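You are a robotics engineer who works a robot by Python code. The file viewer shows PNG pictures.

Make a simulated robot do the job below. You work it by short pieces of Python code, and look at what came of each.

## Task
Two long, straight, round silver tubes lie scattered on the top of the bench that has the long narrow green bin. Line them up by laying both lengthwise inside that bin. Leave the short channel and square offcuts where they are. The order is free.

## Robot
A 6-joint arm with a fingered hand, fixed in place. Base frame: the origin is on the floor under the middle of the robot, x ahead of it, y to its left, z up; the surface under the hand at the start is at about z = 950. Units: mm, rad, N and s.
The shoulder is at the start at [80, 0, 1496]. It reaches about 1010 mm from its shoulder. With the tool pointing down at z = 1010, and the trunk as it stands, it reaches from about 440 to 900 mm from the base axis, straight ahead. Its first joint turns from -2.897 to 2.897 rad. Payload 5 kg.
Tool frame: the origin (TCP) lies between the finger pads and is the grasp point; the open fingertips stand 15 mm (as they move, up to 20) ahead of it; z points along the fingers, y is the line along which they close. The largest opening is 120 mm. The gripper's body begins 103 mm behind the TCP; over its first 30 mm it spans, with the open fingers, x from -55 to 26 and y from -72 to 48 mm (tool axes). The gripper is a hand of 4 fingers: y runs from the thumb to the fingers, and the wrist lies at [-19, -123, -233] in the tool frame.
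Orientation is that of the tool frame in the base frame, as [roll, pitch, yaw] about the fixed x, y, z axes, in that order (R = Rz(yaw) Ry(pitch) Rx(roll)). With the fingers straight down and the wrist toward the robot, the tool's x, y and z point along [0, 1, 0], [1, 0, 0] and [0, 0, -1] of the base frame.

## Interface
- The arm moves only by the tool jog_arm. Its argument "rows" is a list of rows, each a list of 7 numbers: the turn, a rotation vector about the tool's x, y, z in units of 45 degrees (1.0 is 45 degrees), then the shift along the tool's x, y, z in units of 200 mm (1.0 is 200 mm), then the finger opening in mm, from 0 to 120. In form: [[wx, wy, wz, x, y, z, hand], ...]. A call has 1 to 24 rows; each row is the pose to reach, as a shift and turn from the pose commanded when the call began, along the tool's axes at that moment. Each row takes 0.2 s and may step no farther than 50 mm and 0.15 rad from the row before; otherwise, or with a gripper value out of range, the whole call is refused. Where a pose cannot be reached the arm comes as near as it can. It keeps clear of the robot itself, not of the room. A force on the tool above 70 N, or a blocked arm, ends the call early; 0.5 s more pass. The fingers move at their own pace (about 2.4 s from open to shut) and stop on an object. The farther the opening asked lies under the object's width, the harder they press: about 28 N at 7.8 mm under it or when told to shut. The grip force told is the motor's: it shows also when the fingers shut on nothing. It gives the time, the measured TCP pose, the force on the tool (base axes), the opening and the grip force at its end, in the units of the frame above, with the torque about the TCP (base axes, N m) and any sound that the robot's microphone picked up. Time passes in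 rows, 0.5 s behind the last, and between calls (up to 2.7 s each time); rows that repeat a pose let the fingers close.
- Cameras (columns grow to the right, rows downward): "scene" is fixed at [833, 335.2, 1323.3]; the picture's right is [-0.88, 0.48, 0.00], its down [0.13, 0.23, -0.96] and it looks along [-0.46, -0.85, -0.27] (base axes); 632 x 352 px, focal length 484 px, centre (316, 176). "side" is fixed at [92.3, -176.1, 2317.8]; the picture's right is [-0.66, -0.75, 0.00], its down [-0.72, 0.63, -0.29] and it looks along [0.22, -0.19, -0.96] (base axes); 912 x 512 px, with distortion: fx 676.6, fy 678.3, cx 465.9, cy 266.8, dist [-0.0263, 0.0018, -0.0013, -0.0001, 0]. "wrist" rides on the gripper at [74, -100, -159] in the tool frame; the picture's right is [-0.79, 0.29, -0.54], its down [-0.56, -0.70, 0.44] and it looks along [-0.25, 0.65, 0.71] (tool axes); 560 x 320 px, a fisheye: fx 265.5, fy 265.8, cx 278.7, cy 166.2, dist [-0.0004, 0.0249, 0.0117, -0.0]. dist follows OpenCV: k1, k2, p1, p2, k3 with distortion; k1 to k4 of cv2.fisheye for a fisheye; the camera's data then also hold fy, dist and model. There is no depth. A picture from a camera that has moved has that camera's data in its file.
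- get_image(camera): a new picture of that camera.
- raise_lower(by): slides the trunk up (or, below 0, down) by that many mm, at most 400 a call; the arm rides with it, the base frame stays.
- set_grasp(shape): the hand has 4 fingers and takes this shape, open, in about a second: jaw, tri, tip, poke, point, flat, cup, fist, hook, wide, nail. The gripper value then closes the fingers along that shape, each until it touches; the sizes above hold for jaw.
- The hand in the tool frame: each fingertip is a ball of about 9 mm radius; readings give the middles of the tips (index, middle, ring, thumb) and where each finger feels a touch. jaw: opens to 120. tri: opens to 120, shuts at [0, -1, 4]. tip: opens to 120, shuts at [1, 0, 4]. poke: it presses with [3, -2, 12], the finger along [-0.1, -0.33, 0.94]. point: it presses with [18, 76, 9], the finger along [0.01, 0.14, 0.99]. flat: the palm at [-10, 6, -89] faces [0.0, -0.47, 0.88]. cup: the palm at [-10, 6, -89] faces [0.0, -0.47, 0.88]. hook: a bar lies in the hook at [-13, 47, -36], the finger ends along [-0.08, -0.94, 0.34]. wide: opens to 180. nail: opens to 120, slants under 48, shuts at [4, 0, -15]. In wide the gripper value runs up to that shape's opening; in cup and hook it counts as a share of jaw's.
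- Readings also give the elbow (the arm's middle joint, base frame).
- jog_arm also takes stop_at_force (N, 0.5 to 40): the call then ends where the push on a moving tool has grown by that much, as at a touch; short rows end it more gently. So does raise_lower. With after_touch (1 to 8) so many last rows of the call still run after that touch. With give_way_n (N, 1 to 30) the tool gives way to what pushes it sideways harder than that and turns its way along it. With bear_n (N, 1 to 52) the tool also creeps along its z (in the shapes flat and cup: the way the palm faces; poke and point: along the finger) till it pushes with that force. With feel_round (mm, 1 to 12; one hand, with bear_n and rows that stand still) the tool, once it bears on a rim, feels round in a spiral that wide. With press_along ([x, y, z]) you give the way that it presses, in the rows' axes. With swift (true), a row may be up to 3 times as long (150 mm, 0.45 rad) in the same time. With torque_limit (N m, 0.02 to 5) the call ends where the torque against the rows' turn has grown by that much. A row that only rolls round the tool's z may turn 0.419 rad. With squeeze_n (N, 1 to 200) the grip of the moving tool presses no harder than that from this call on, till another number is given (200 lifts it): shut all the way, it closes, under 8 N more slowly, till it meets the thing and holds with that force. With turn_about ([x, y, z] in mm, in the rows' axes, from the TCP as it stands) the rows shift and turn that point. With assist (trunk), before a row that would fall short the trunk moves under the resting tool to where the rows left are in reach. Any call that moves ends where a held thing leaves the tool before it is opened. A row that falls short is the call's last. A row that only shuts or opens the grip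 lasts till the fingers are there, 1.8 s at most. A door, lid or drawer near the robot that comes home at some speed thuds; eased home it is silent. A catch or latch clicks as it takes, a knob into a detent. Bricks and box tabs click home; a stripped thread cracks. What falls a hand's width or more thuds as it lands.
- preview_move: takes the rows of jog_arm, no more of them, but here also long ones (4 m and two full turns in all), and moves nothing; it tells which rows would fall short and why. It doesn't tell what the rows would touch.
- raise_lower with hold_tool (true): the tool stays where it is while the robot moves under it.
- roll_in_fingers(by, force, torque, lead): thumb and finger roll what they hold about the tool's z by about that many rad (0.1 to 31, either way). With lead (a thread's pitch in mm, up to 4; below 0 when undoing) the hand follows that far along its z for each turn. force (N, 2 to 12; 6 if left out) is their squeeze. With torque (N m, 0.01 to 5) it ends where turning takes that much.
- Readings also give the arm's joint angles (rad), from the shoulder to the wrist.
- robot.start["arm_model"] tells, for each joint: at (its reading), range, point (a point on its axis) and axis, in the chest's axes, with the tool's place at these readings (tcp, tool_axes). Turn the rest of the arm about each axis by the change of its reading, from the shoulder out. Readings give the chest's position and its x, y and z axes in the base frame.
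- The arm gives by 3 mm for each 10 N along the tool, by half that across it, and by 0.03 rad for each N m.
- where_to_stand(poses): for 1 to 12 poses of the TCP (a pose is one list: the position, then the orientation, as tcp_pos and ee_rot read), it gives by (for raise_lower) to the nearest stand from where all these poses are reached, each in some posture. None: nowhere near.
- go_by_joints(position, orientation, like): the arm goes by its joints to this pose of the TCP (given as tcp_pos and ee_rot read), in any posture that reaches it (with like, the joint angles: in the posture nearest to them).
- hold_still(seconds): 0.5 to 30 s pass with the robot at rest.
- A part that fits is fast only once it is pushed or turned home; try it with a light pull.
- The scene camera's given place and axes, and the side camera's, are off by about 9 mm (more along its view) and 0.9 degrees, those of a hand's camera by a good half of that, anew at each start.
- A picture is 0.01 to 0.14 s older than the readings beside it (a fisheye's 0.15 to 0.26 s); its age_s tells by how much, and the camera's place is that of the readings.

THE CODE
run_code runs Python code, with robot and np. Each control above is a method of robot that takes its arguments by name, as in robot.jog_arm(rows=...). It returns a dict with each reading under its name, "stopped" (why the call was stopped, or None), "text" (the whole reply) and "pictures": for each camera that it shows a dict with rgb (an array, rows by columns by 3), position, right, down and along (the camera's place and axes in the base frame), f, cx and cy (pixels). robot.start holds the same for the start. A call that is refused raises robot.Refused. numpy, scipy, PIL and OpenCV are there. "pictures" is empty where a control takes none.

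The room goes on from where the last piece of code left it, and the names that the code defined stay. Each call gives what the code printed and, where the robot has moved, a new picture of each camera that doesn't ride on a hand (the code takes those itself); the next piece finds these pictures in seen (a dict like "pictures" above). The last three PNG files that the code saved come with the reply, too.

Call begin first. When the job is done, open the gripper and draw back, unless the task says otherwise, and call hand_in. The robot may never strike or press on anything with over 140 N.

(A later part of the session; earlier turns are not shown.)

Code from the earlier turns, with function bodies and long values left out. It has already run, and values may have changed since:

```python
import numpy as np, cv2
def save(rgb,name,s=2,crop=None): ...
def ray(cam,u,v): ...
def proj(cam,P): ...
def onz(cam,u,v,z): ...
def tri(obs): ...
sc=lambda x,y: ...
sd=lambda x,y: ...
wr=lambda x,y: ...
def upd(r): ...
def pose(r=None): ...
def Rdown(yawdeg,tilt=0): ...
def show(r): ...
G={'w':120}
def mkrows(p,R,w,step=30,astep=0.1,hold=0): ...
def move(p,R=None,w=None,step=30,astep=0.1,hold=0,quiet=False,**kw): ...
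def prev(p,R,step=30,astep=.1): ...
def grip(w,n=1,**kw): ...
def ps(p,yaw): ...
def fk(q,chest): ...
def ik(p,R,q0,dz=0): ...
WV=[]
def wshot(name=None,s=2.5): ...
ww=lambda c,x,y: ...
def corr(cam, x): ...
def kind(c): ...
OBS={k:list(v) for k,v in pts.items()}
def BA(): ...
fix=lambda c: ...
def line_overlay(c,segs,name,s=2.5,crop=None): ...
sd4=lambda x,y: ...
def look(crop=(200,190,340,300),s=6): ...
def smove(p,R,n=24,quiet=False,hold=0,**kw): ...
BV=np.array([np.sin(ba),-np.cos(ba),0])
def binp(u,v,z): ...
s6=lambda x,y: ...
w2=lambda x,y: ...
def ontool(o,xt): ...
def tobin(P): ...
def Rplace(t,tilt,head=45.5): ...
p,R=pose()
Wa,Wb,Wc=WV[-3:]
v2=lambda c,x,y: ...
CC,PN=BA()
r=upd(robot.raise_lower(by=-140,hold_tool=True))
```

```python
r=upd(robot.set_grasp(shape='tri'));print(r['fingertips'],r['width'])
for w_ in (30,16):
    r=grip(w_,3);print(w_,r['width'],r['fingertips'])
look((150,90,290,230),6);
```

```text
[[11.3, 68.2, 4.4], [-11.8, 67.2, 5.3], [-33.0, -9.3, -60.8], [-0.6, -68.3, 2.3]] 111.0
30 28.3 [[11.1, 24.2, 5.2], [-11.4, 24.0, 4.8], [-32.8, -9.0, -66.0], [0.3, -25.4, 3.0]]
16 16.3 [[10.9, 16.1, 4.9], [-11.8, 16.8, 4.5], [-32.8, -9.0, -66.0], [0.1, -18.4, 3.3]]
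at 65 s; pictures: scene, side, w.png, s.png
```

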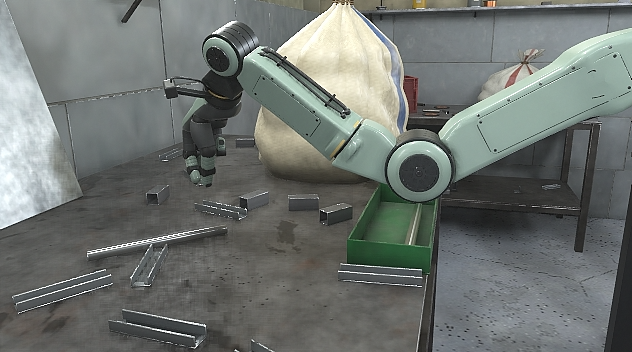

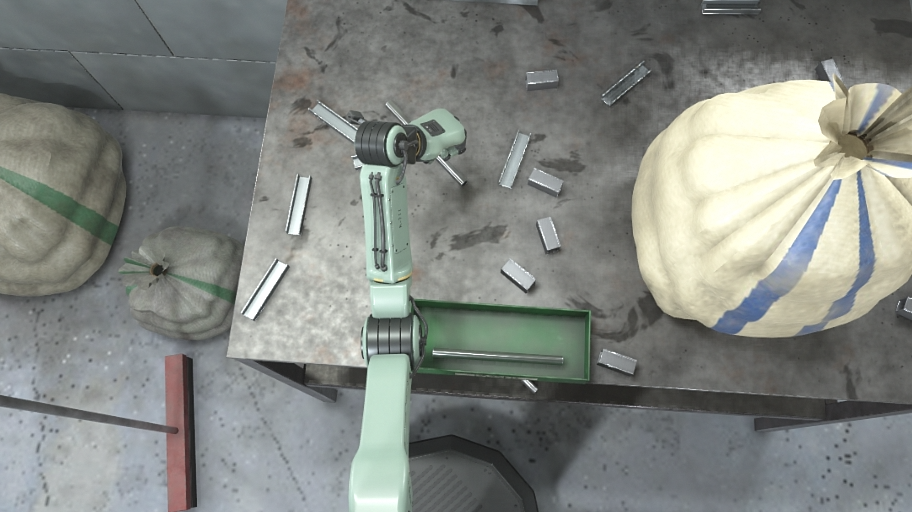

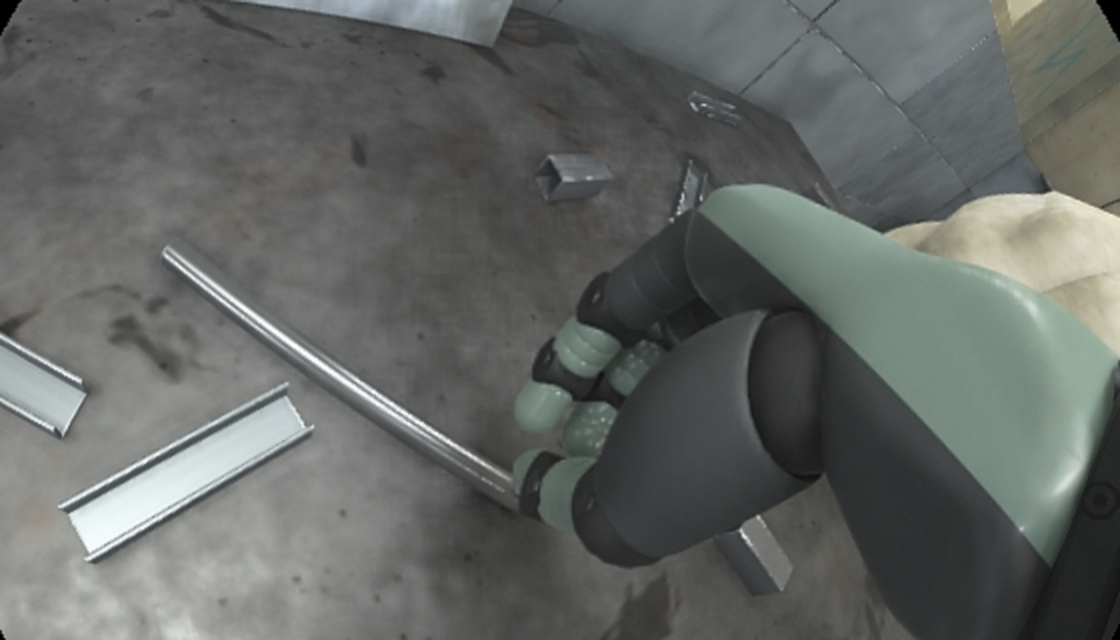

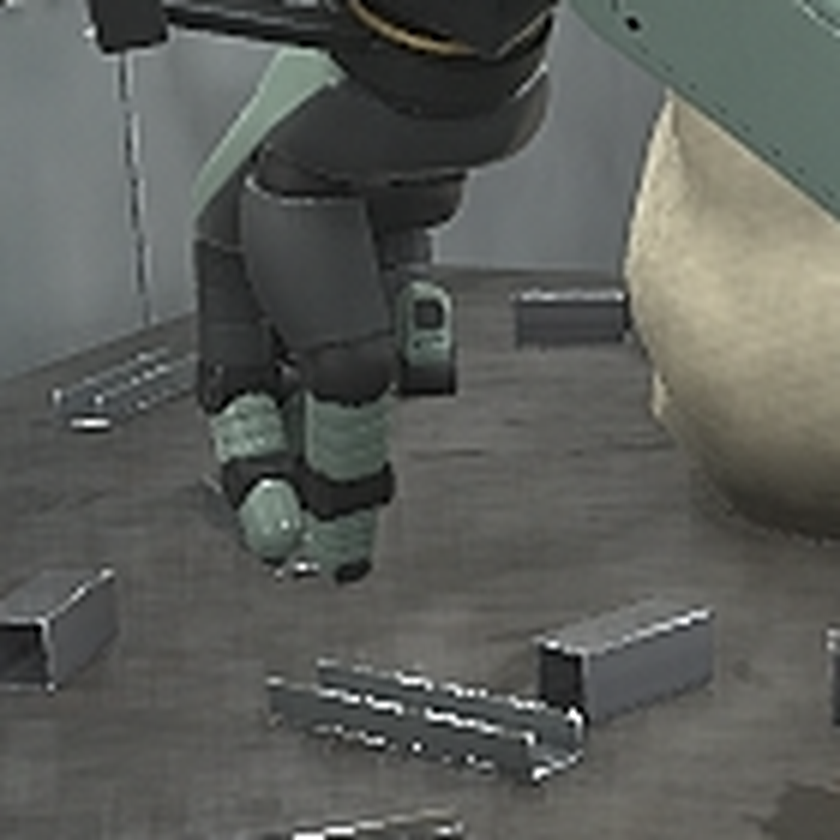

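```python
G['w']=32
RB=Rdown(1,-2.5)
smove((652,-561,1020),RB,n=10,quiet=True)
r=move((652,-561,995),RB,step=6,hold=2)
c=wshot()
line_overlay(c,[(np.r_[PN['B_1'][:2],959],np.r_[PN['B_2'][:2],959])],'w.png')
```

```text
{'stopped': None, 'time': 69.2, 'tcp_pos': [650.4, -561.2, 996.3], 'ee_rot': [3.101, 0.002, 0.018], 'ft_force': [-0.2, -0.4, -0.8], 'wrist_torque': [-0.01, 0.03, 0.01], 'width': 32.0, 'grasp_force': 0.0, 'joint angles': [0.663, 0.988, 0.0, 0.874, -0.524, -1.41, 0.853], 'elbow': [364.7, -224.5, 1163.4]}
   mean force [0.79, -0.18, 0.31]
   joints allow a turn about the tool's z of [0.349, -1.571]
at 69 s; pictures: scene, side, w.png
```

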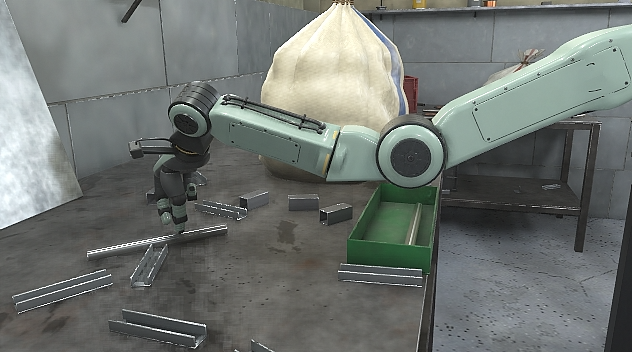

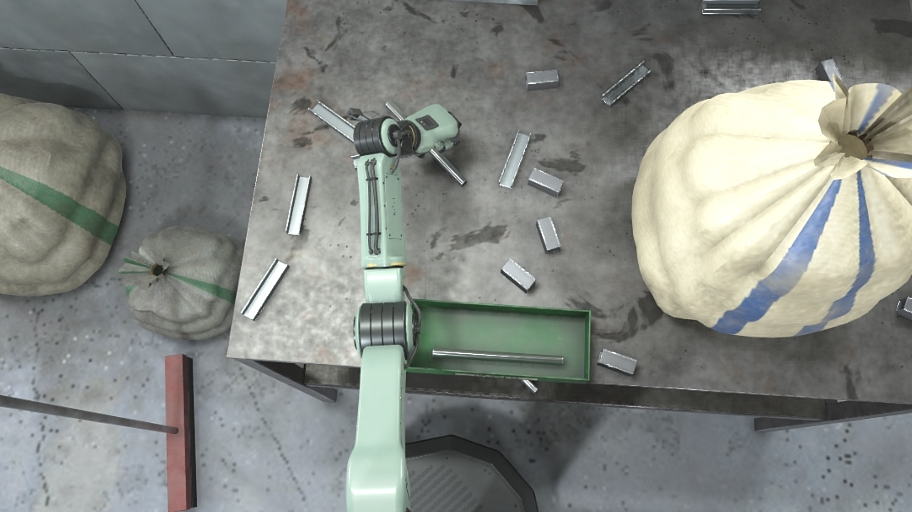

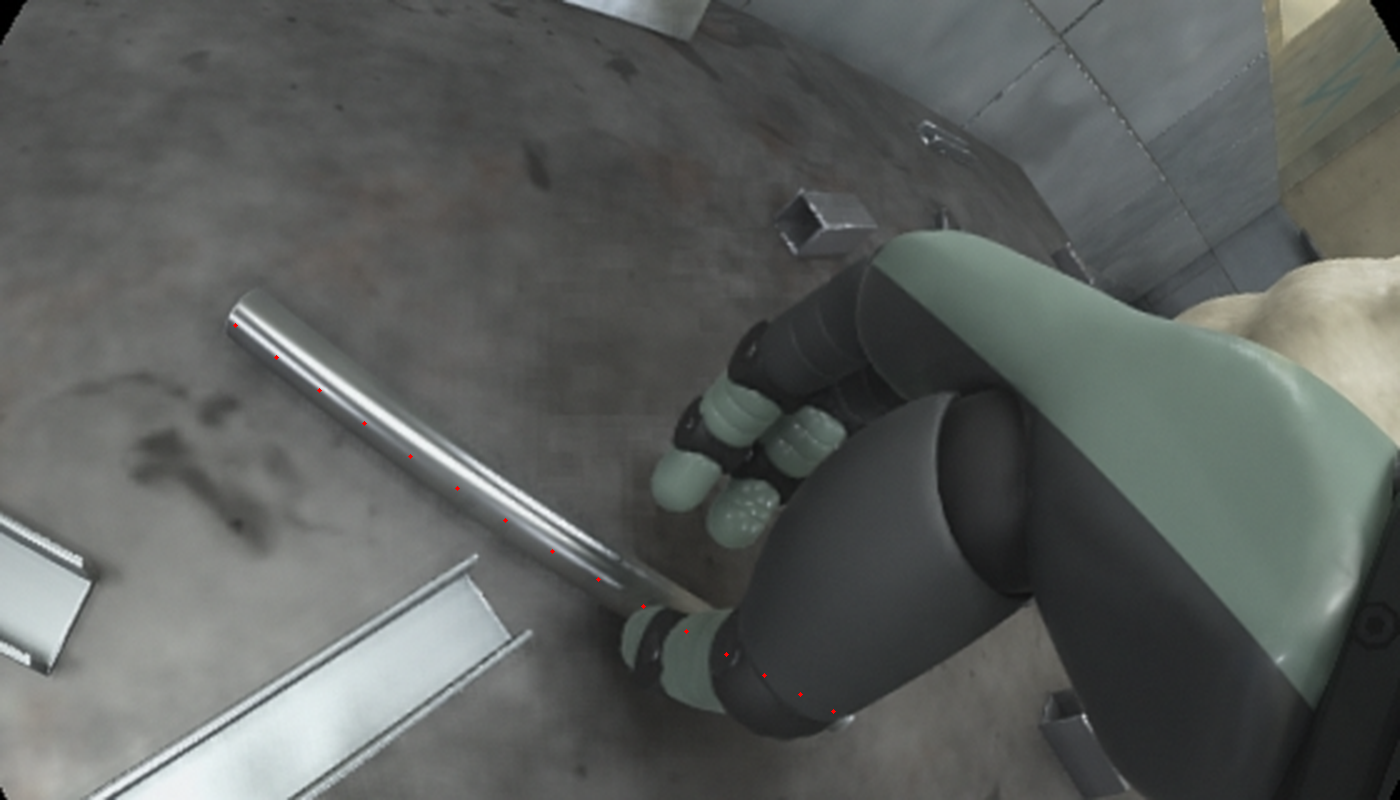

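```python
cf=fix(c)
for x,y in[(256,290),(226,328),(241,309),(520,487),(492,526),(506,506),(668,578),(650,604)]: print(onz(*ww(cf,x,y),958.5))
for x,y in[(477,556),(531,633)]: print(onz(*ww(cf,x,y),970))
r=move((652,-565.5,985),RB,step=4,hold=1)
r=move((652,-565.5,958),RB,step=2,stop_at_force=3,quiet=True); print(r['text'])
look((110,170,250,280),6);
```

```text
[ 815.9 -574.1  958.5]
[ 812.6 -556.   958.5]
[ 814.2 -564.9  958.5]
[ 702.7 -574.3  958.5]
[ 704.  -556.4  958.5]
[ 703.4 -565.3  958.5]
[ 641.7 -576.7  958.5]
[ 644.4 -564.   958.5]
[ 704.4 -539.7  970. ]
[ 679.9 -528.3  970. ]
{'stopped': None, 'time': 70.4, 'tcp_pos': [653.0, -566.4, 984.9], 'ee_rot': [3.092, 0.002, 0.018], 'ft_force': [0.2, -0.2, 0.2], 'wrist_torque': [0.0, 0.02, -0.01], 'width': 32.0, 'grasp_force': 0.1, 'joint angles': [0.665, 0.988, 0.0, 0.831, -0.534, -1.367, 0.876], 'elbow': [365.6, -222.7, 1163.7]}
   joints allow a turn about the tool's z of [0.349, -1.571]
time: 73.1
tcp_pos: [654.2, -565.7, 967.3]
ee_rot: [3.092, 0.001, 0.019]
ft_force: [0.2, 0.1, -0.1]
wrist_torque: [0.0, -0.01, -0.01]
width: 31.9
grasp_force: 0.0
shape: tri
fingertips: [[10.9, 25.1, 5.0], [-10.8, 25.0, 5.6], [-32.2, -8.4, -65.3], [-0.1, -26.3, 2.6]]
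touch: [-, -, -, [4.9, -29.6, 15.7]]
joint angles: [0.663, 0.981, 0.0, 0.794, -0.539, -1.33, 0.899]
elbow: [364.2, -223.0, 1161.0]
joints allow a turn about the tool's z of: [0.175, -1.571]
trunk travel left (down, up): [-635.0, 205.0]
chest position: [-0.3, -0.6, 1355.9]
chest axes: [[1.0, 0.0, 0.0], [0.0, 1.0, 0.0001], [0.0, -0.0001, 1.0]]
stopped in row 11: the force on the tool changed by as much as was asked; the commanded pose now lies on the row's line, as far along as the tool got
at 73 s; pictures: scene, side, w.png, s.png
```

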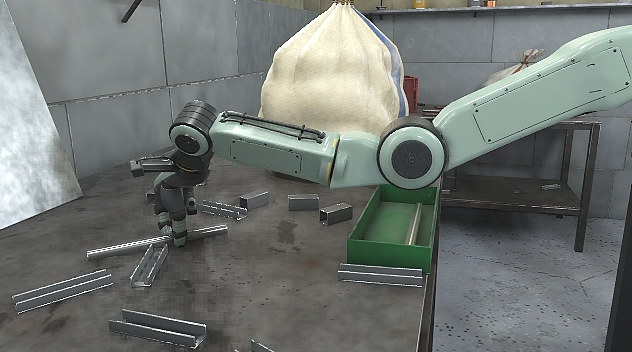

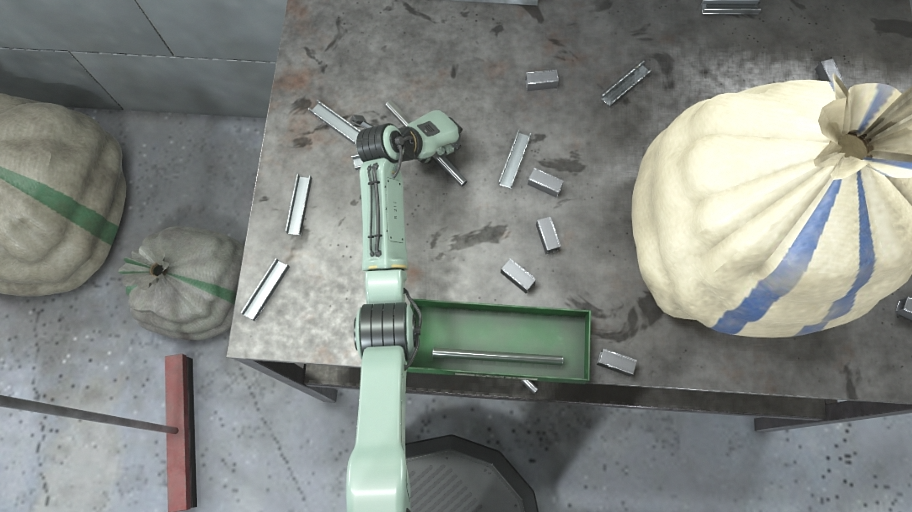

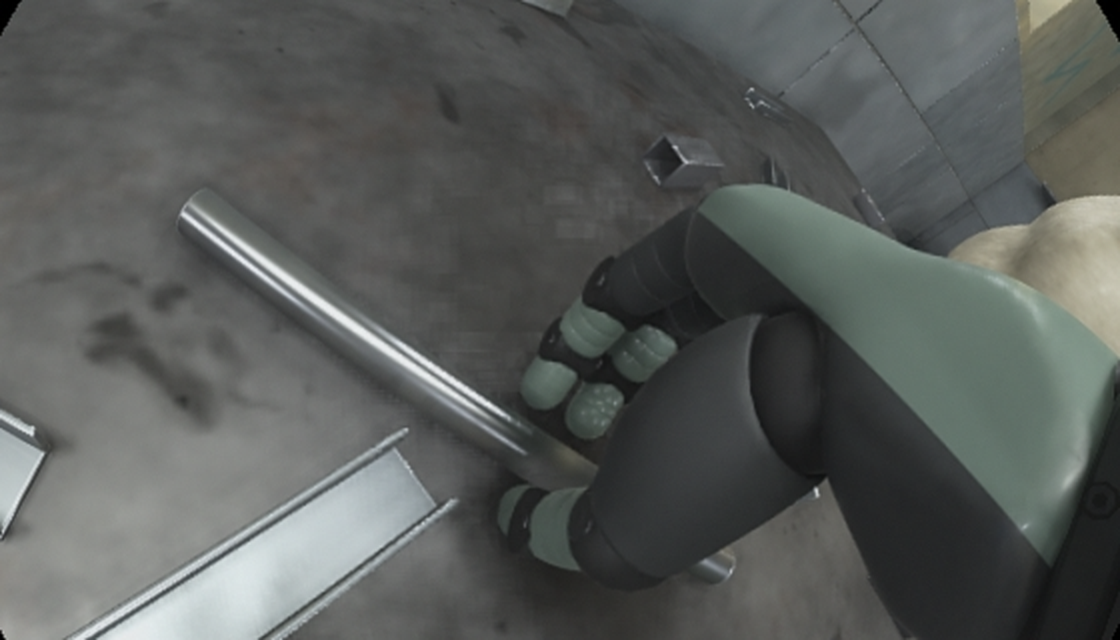

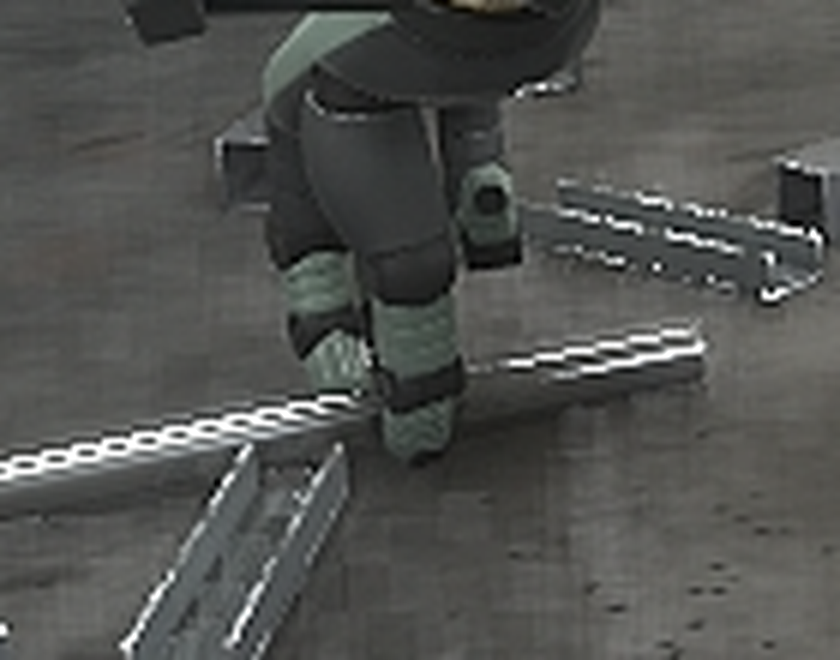

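```python
r=move((654,-565.5,966),Rdown(0.5,0),step=2,hold=1,quiet=True)
G['w']=0
r=upd(robot.jog_arm(rows=[[0,0,0,0,0,0,w_] for w_ in (26,20,14,0,0,0)],squeeze_n=10)); print(r['text'])
p,R=pose()
r=move(p+[0,0,2],R,step=1,quiet=True)
p,R=pose()
r=smove(p+[-32,-15,0],R,n=12,hold=2)
look((110,170,250,280),6);
```

```text
time: 76.1
tcp_pos: [653.3, -565.8, 964.8]
ee_rot: [-3.14, -0.002, 0.009]
ft_force: [-0.1, -0.1, 0.2]
mean force: [-0.29, 0.1, 0.13]
wrist_torque: [-0.03, 0.01, -0.01]
width: 22.0
grasp_force: 10.3
shape: tri
fingertips: [[11.3, 17.6, 4.7], [-11.1, 17.0, 3.6], [-32.6, -6.3, -77.2], [0.9, -16.5, 1.7]]
touch: [[11.8, 9.4, 3.9], [-10.3, 10.1, 3.6], -, [1.0, -8.7, 1.9]]
joint angles: [0.675, 1.018, 0.0, 0.733, -0.499, -1.337, 0.901]
elbow: [366.9, -228.4, 1173.8]
joints allow a turn about the tool's z of: [0.175, -1.396]
trunk travel left (down, up): [-635.0, 205.0]
chest position: [-0.2, -0.7, 1356.0]
chest axes: [[1.0, 0.0, -0.0001], [0.0, 1.0, 0.0002], [0.0001, -0.0002, 1.0]]
time: 79.8
tcp_pos: [622.2, -580.8, 967.8]
ee_rot: [-3.14, -0.002, 0.009]
ft_force: [0.6, 0.3, 0.0]
mean force: [-0.01, 0.07, -1.22]
wrist_torque: [-0.02, -0.01, 0.03]
width: 20.1
grasp_force: 9.8
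shape: tri
fingertips: [[11.3, 17.6, 4.7], [-11.5, 16.6, 3.7], [-33.1, -5.4, -77.3], [0.9, -16.5, 1.7]]
touch: [[10.7, 10.0, 4.2], [-11.6, 9.8, 3.7], -, [0.6, -9.6, 3.1]]
joint angles: [0.721, 0.955, 0.0, 0.873, -0.473, -1.382, 0.824]
elbow: [343.1, -234.5, 1152.3]
joints allow a turn about the tool's z of: [0.349, -1.571]
trunk travel left (down, up): [-635.0, 205.0]
chest position: [0.0, -0.8, 1356.0]
chest axes: [[1.0, 0.0, -0.0002], [0.0, 1.0, 0.0003], [0.0002, -0.0003, 1.0]]
at 80 s; pictures: scene, side, w.png, s.png
```

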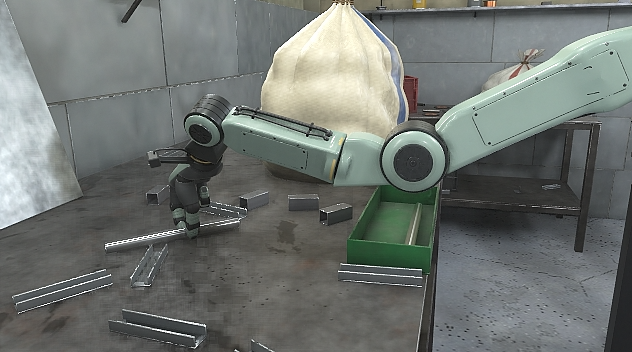

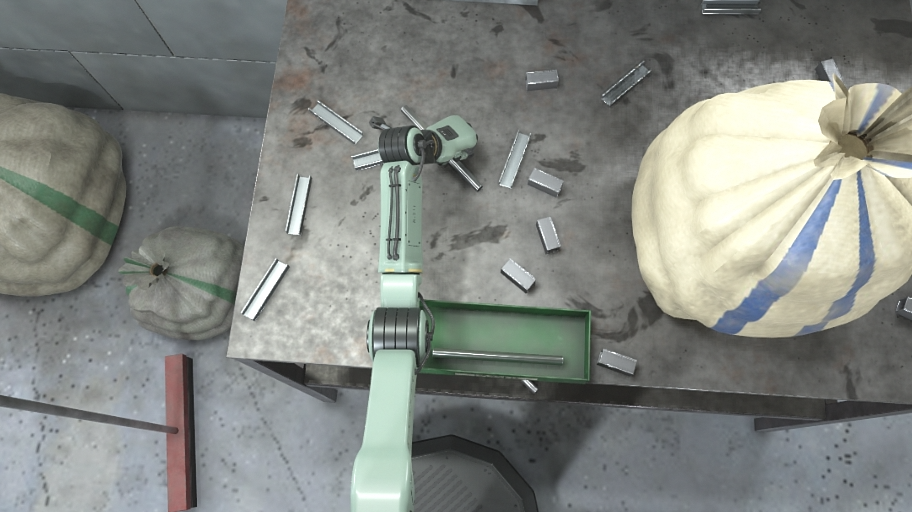

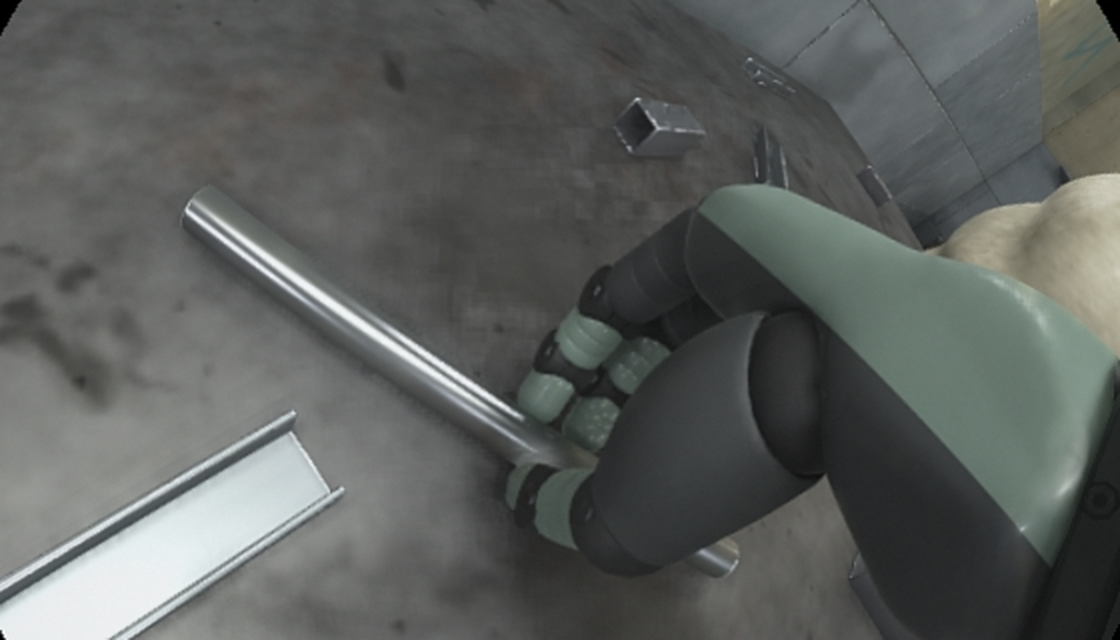

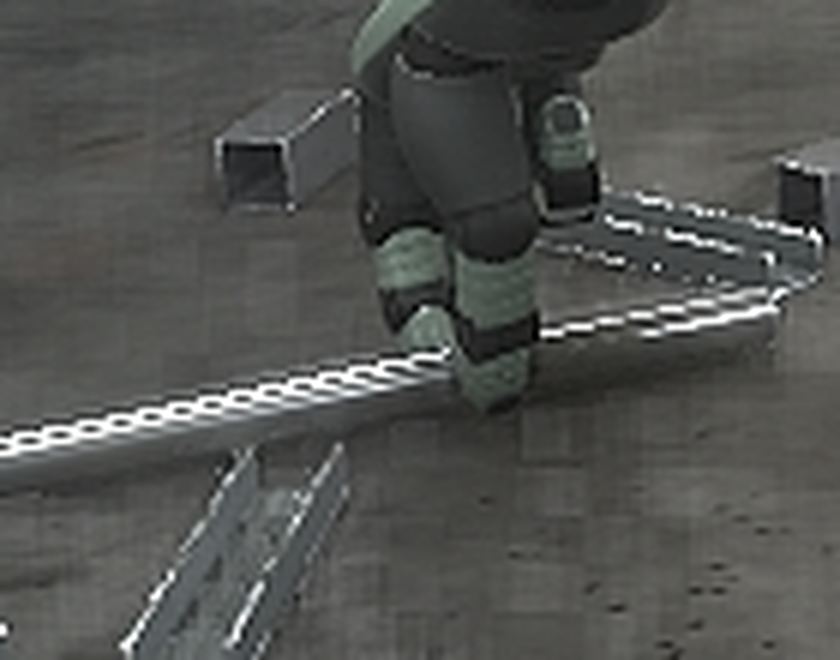

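```python
p,R=pose()
move(p+[0,0,-2],R,step=1,quiet=True)
r=grip(36,3);print(r['width'],r.get('touch'),r['tcp_pos'])
p,R=pose()
move(p+[0,0,6],R,step=3,quiet=True)
r=smove((653,-580.8,972),Rdown(0.5),n=8,hold=2)
c=look((90,170,250,280),6)
cf=fix(c)
```

```text
34.7 [None, None, None, [4.2, -32.3, 15.7]] [622.0, -580.3, 965.8]
time: 85.1
tcp_pos: [651.8, -581.5, 972.7]
ee_rot: [-3.14, -0.002, 0.009]
ft_force: [0.0, -0.6, 0.6]
mean force: [-0.32, -0.64, -0.26]
wrist_torque: [0.01, 0.02, 0.01]
width: 34.7
grasp_force: 0.0
shape: tri
fingertips: [[10.7, 26.7, 5.0], [-12.1, 27.0, 4.7], [-33.9, -8.3, -66.7], [0.0, -27.7, 4.6]]
joint angles: [0.693, 1.066, 0.0, 0.651, -0.496, -1.299, 0.901]
elbow: [367.6, -239.9, 1191.0]
joints allow a turn about the tool's z of: [0.175, -1.396]
trunk travel left (down, up): [-635.0, 205.0]
chest position: [-0.2, -0.7, 1356.0]
chest axes: [[1.0, 0.0, 0.0], [0.0, 1.0, 0.0002], [0.0, -0.0002, 1.0]]
at 85 s; pictures: scene, side, w.png, s.png
```

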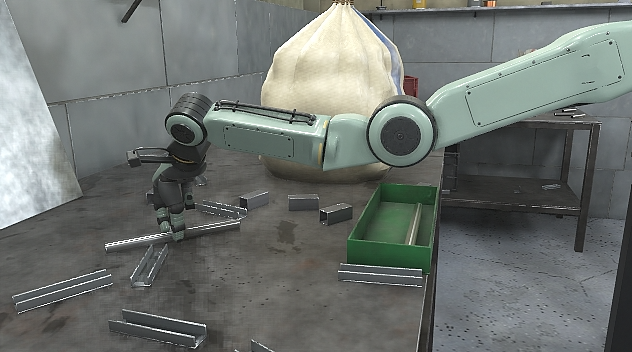

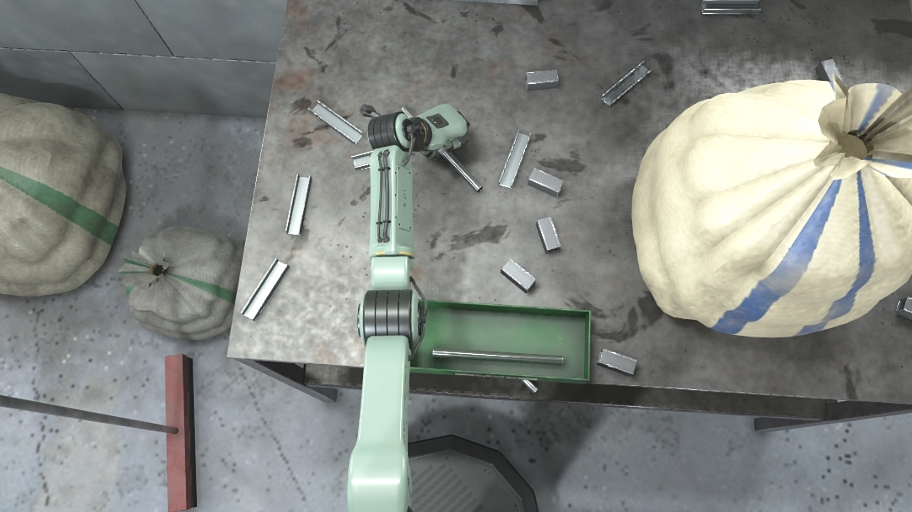

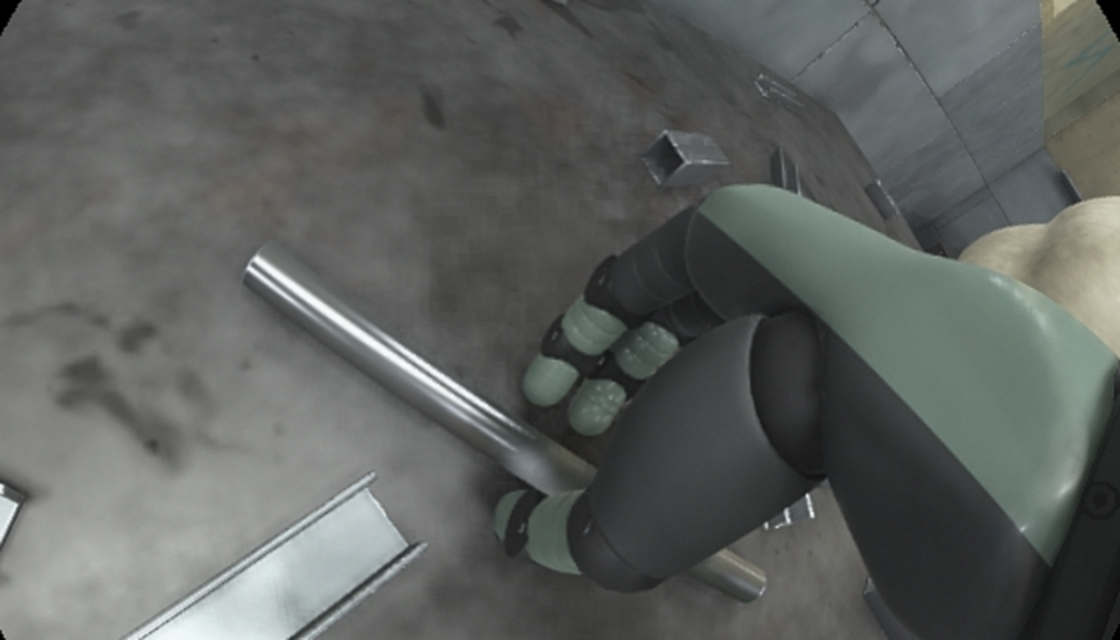

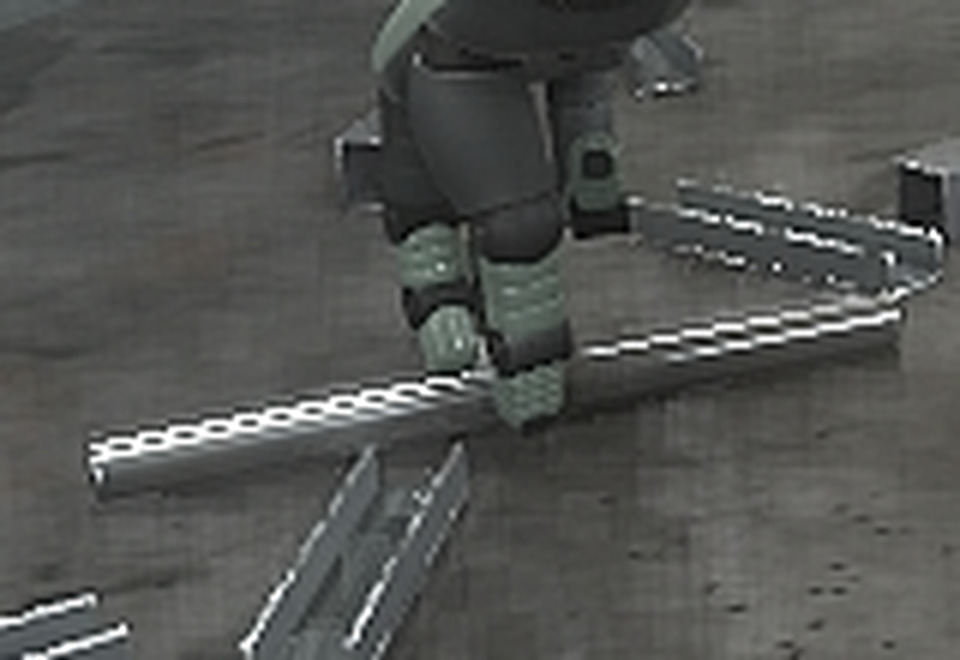

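```python
e1=onz(*v2(cf,258,263),959.5);e2=onz(*v2(cf,756,587),959.5);print(e1,e2,(e1+e2)/2)
r=move((652.5,-581,960),Rdown(0.5),step=1.5,stop_at_force=3,quiet=True); print(r['stopped'],r['tcp_pos'],r.get('touch'))
G['w']=0
r=upd(robot.jog_arm(rows=[[0,0,0,0,0,0,w_] for w_ in (28,22,14,0,0,0)],squeeze_n=12)); print(r['text'])
p,R=pose()
r=move(p+[0,0,20],R,step=3,hold=4,quiet=True); print(r['text'])
look((90,170,250,280),6);
```

```text
[ 779.6 -583.9  959.5] [ 514.2 -583.1  959.5] [ 646.9 -583.5  959.5]
stopped in row 7: the force on the tool changed by as much as was asked; the commanded pose now lies on the row's line, as far along as the tool got [651.9, -580.5, 964.0] None
time: 88.9
tcp_pos: [652.5, -582.6, 966.4]
ee_rot: [3.141, -0.002, 0.009]
ft_force: [-0.9, -1.0, -0.2]
mean force: [-0.1, -0.06, 0.57]
wrist_torque: [-0.04, -0.02, -0.01]
width: 18.2
grasp_force: 11.8
shape: tri
fingertips: [[10.7, 17.1, 4.9], [-11.8, 16.8, 4.0], [-33.1, -6.1, -77.6], [0.8, -16.0, 2.6]]
touch: [[11.1, 10.1, 5.2], [-11.2, 10.3, 4.5], -, [1.6, -8.9, 3.8]]
joint angles: [0.693, 1.063, 0.0, 0.641, -0.499, -1.286, 0.909]
elbow: [370.2, -238.6, 1192.1]
joints allow a turn about the tool's z of: [0.175, -1.396]
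trunk travel left (down, up): [-635.0, 205.0]
chest position: [-0.4, -0.7, 1356.0]
chest axes: [[1.0, -0.0001, 0.0001], [0.0001, 1.0, 0.0002], [-0.0001, -0.0002, 1.0]]
time: 91.2
tcp_pos: [652.3, -578.5, 983.3]
ee_rot: [-3.14, -0.002, 0.009]
ft_force: [0.2, -0.1, -2.3]
mean force: [0.25, 0.14, -1.78]
wrist_torque: [-0.01, -0.01, 0.03]
width: 18.2
grasp_force: 12.2
shape: tri
fingertips: [[10.7, 17.1, 4.9], [-11.8, 16.8, 4.0], [-34.2, -5.1, -77.4], [0.2, -16.4, 1.9]]
touch: [[10.9, 10.6, 5.2], [-11.4, 10.0, 4.2], -, [1.0, -9.4, 2.5]]
joint angles: [0.691, 1.063, 0.0, 0.695, -0.492, -1.335, 0.883]
elbow: [369.4, -237.7, 1190.6]
joints allow a turn about the tool's z of: [0.175, -1.396]
trunk travel left (down, up): [-635.0, 205.0]
chest position: [0.0, -0.8, 1356.0]
chest axes: [[1.0, 0.0, -0.0002], [0.0, 1.0, 0.0003], [0.0002, -0.0003, 1.0]]
at 91 s; pictures: scene, side, w.png, s.png
```

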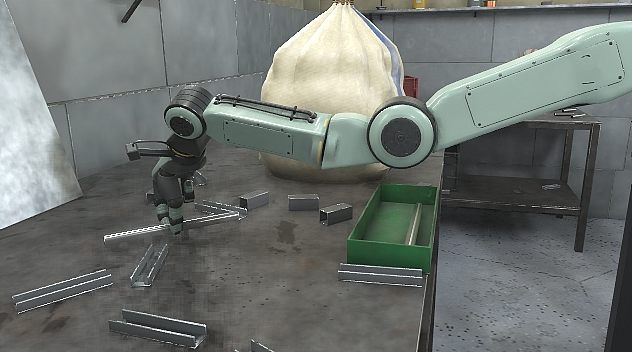

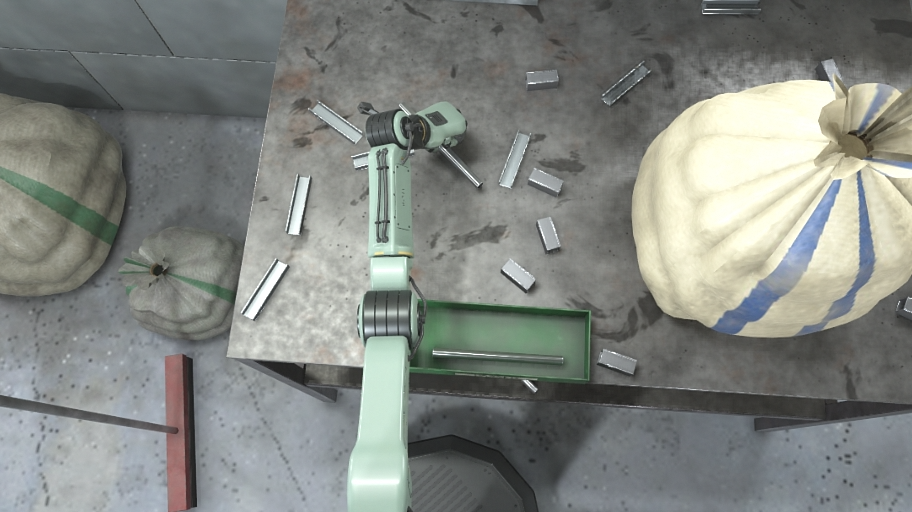

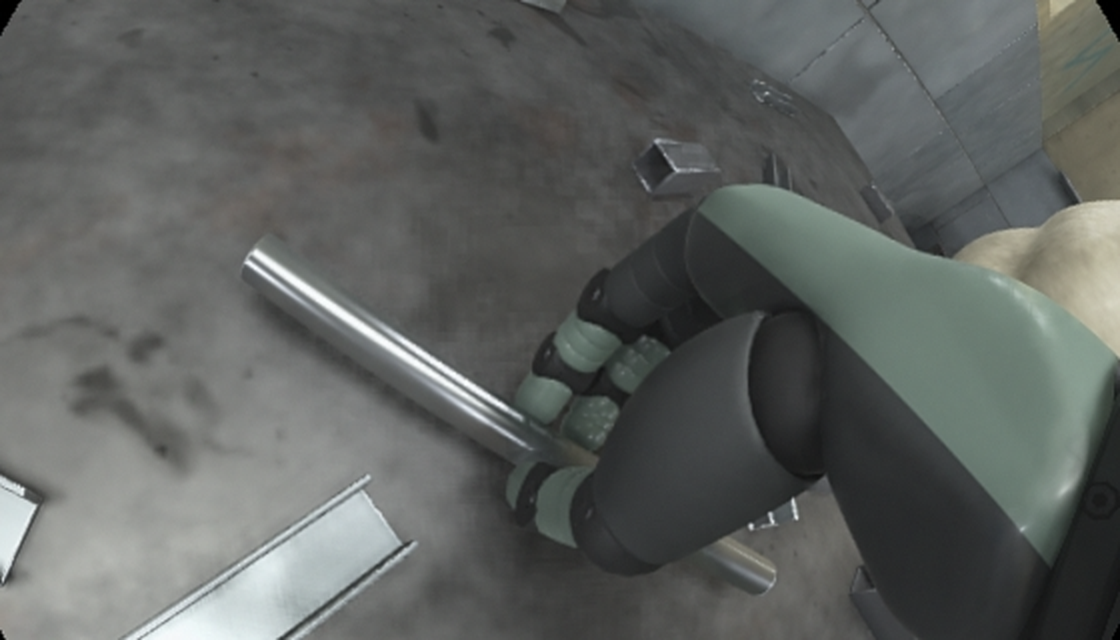

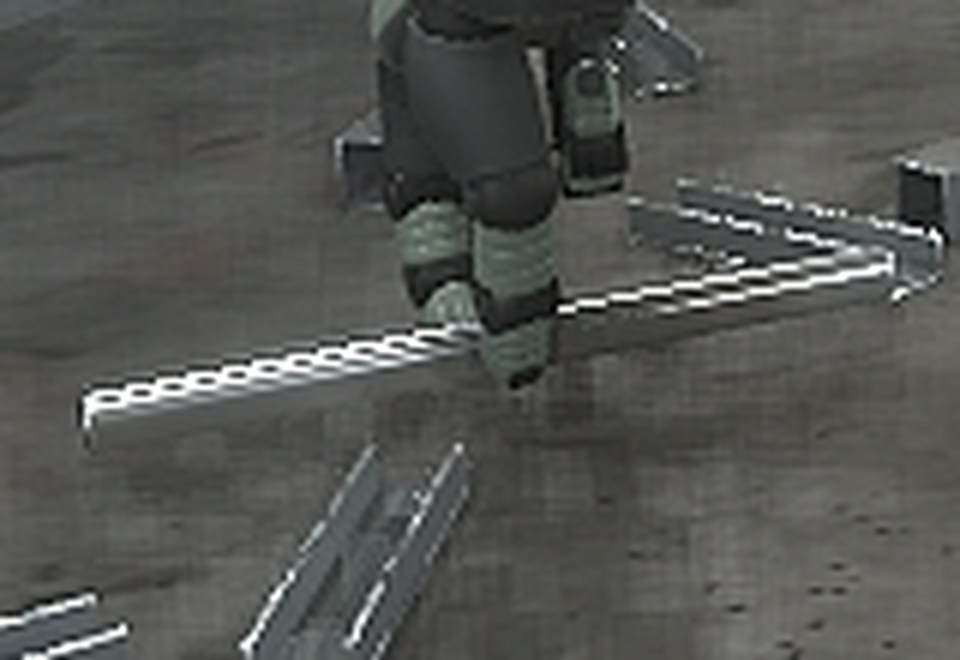

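```python
p,R=pose()
r=smove(p+[-8,10,45],R,n=9,quiet=True);print(r['tcp_pos'],r['width'],r.get('touch'))
r=smove((605,-510,1042),Rdown(8),n=12,quiet=True);print(r['tcp_pos'],r['width'],r.get('touch'))
r=upd(robot.raise_lower(by=140,hold_tool=True));print(r['text'])
look((110,140,290,280),5);
```

```text
[644.2, -569.0, 1028.5] 17.4 [[11.7, 10.5, 5.2], [-10.7, 9.7, 4.4], None, [0.9, -8.7, 3.0]]
[606.0, -510.7, 1042.8] 17.4 [[11.1, 10.0, 5.3], [-11.1, 10.4, 4.0], None, [1.5, -9.3, 3.2]]
time: 98.5
tcp_pos: [604.9, -511.1, 1042.9]
ee_rot: [3.138, -0.006, 0.135]
ft_force: [-0.4, -0.4, -1.3]
wrist_torque: [-0.01, 0.01, -0.01]
width: 17.4
grasp_force: 11.9
shape: tri
fingertips: [[10.7, 17.1, 4.9], [-11.8, 16.8, 4.0], [-34.2, -5.1, -77.4], [1.1, -16.1, 3.2]]
touch: [[11.1, 10.2, 4.8], [-10.6, 9.4, 4.1], -, [1.0, -8.7, 2.8]]
joint angles: [0.675, 0.696, 0.0, 1.19, -0.433, -1.4, 0.728]
elbow: [307.1, -181.5, 1204.7]
trunk travel left (down, up): [-775.0, 65.0]
chest position: [-0.1, -0.8, 1492.6]
chest axes: [[1.0, 0.0, -0.0002], [0.0, 1.0, 0.0003], [0.0002, -0.0003, 1.0]]
at 98 s; pictures: scene, side, w.png, s.png
```

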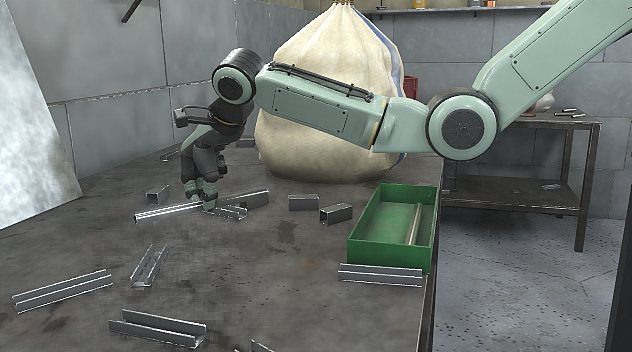

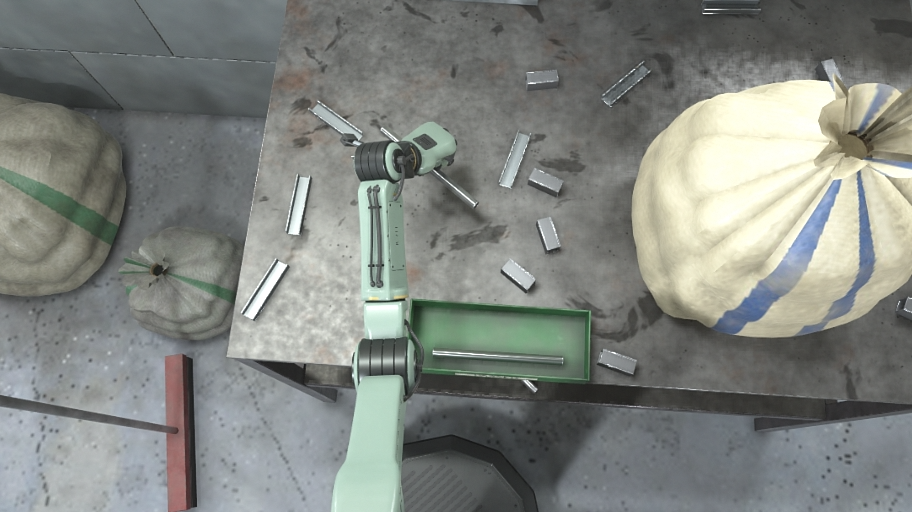

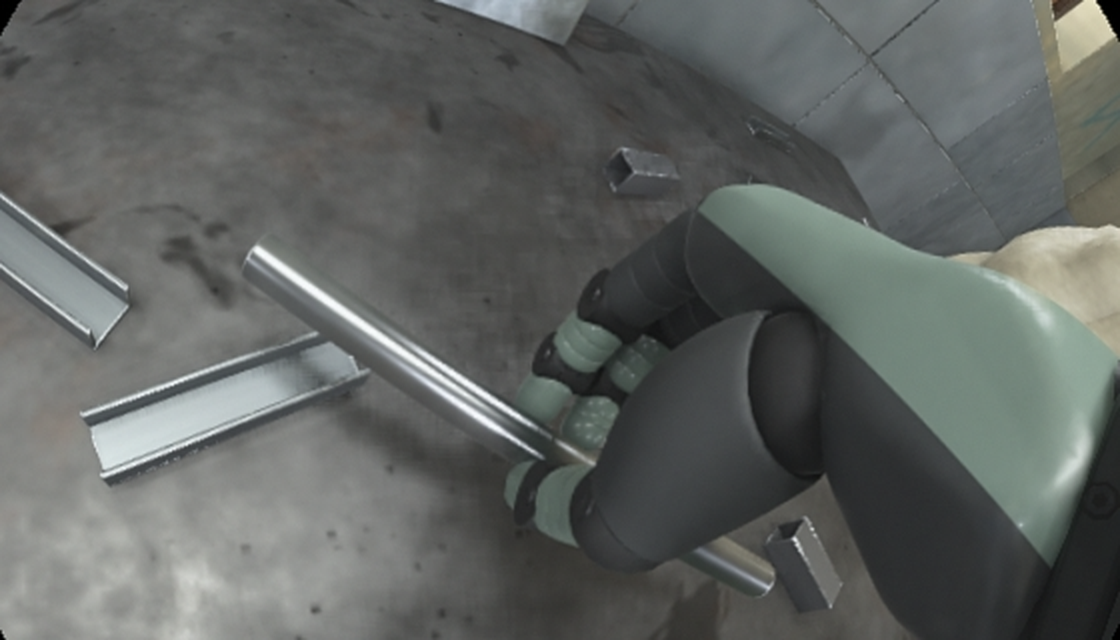

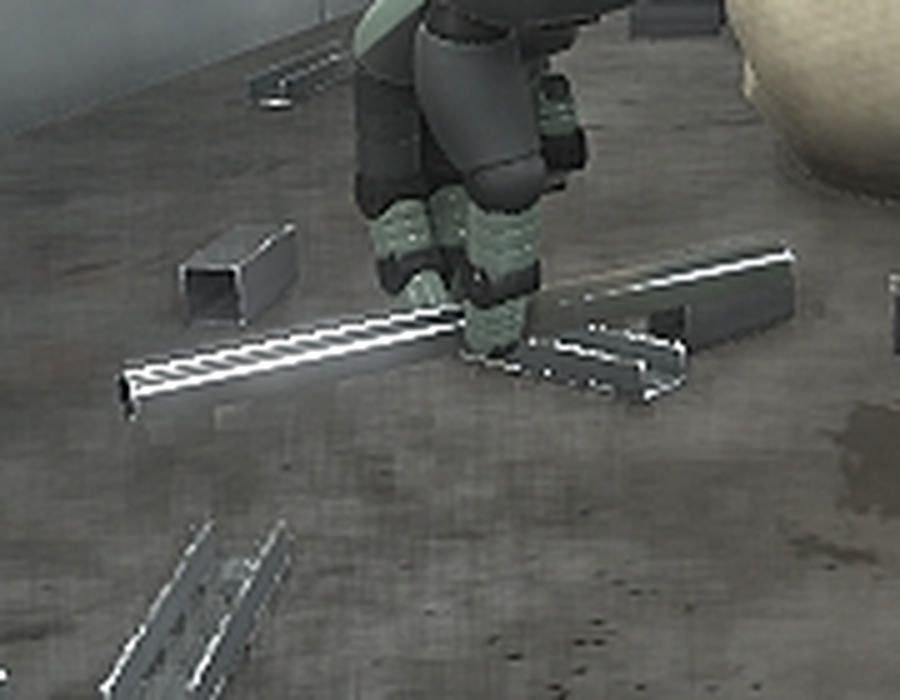

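```python
r=smove((440,-430,1048),Rdown(28),n=16,quiet=True);print(r['tcp_pos'],r['width'],r.get('touch'))
r=smove(binp(2,6,1042),Rdown(45.5,-12),n=20,hold=2)
look((320,130,470,290),6);
```

```text
[440.8, -431.3, 1049.8] 16.3 [[10.9, 9.6, 4.5], [-11.6, 10.3, 5.4], None, [0.2, -8.7, 3.0]]
time: 106.9
tcp_pos: [249.3, -391.4, 1041.1]
ee_rot: [2.931, 0.0, 0.798]
ft_force: [0.3, 0.4, -2.9]
mean force: [-0.15, -0.08, -1.79]
wrist_torque: [-0.05, -0.01, -0.01]
width: 16.3
grasp_force: 11.8
shape: tri
fingertips: [[10.7, 17.1, 4.9], [-12.2, 17.2, 5.0], [-34.2, -5.1, -77.4], [1.1, -16.1, 3.2]]
touch: [[10.5, 9.8, 4.9], [-11.3, 10.9, 5.2], -, [0.5, -9.1, 3.7]]
joint angles: [1.452, -0.129, 0.0, 2.295, 0.497, -1.45, -0.548]
elbow: [76.9, 15.5, 1081.3]
joints allow a turn about the tool's z of: [1.745, -1.047]
trunk travel left (down, up): [-775.0, 65.0]
chest position: [-0.4, -0.6, 1492.5]
chest axes: [[1.0, 0.0, 0.0], [0.0, 1.0, 0.0002], [0.0, -0.0002, 1.0]]
at 107 s; pictures: scene, side, w.png, s.png
```

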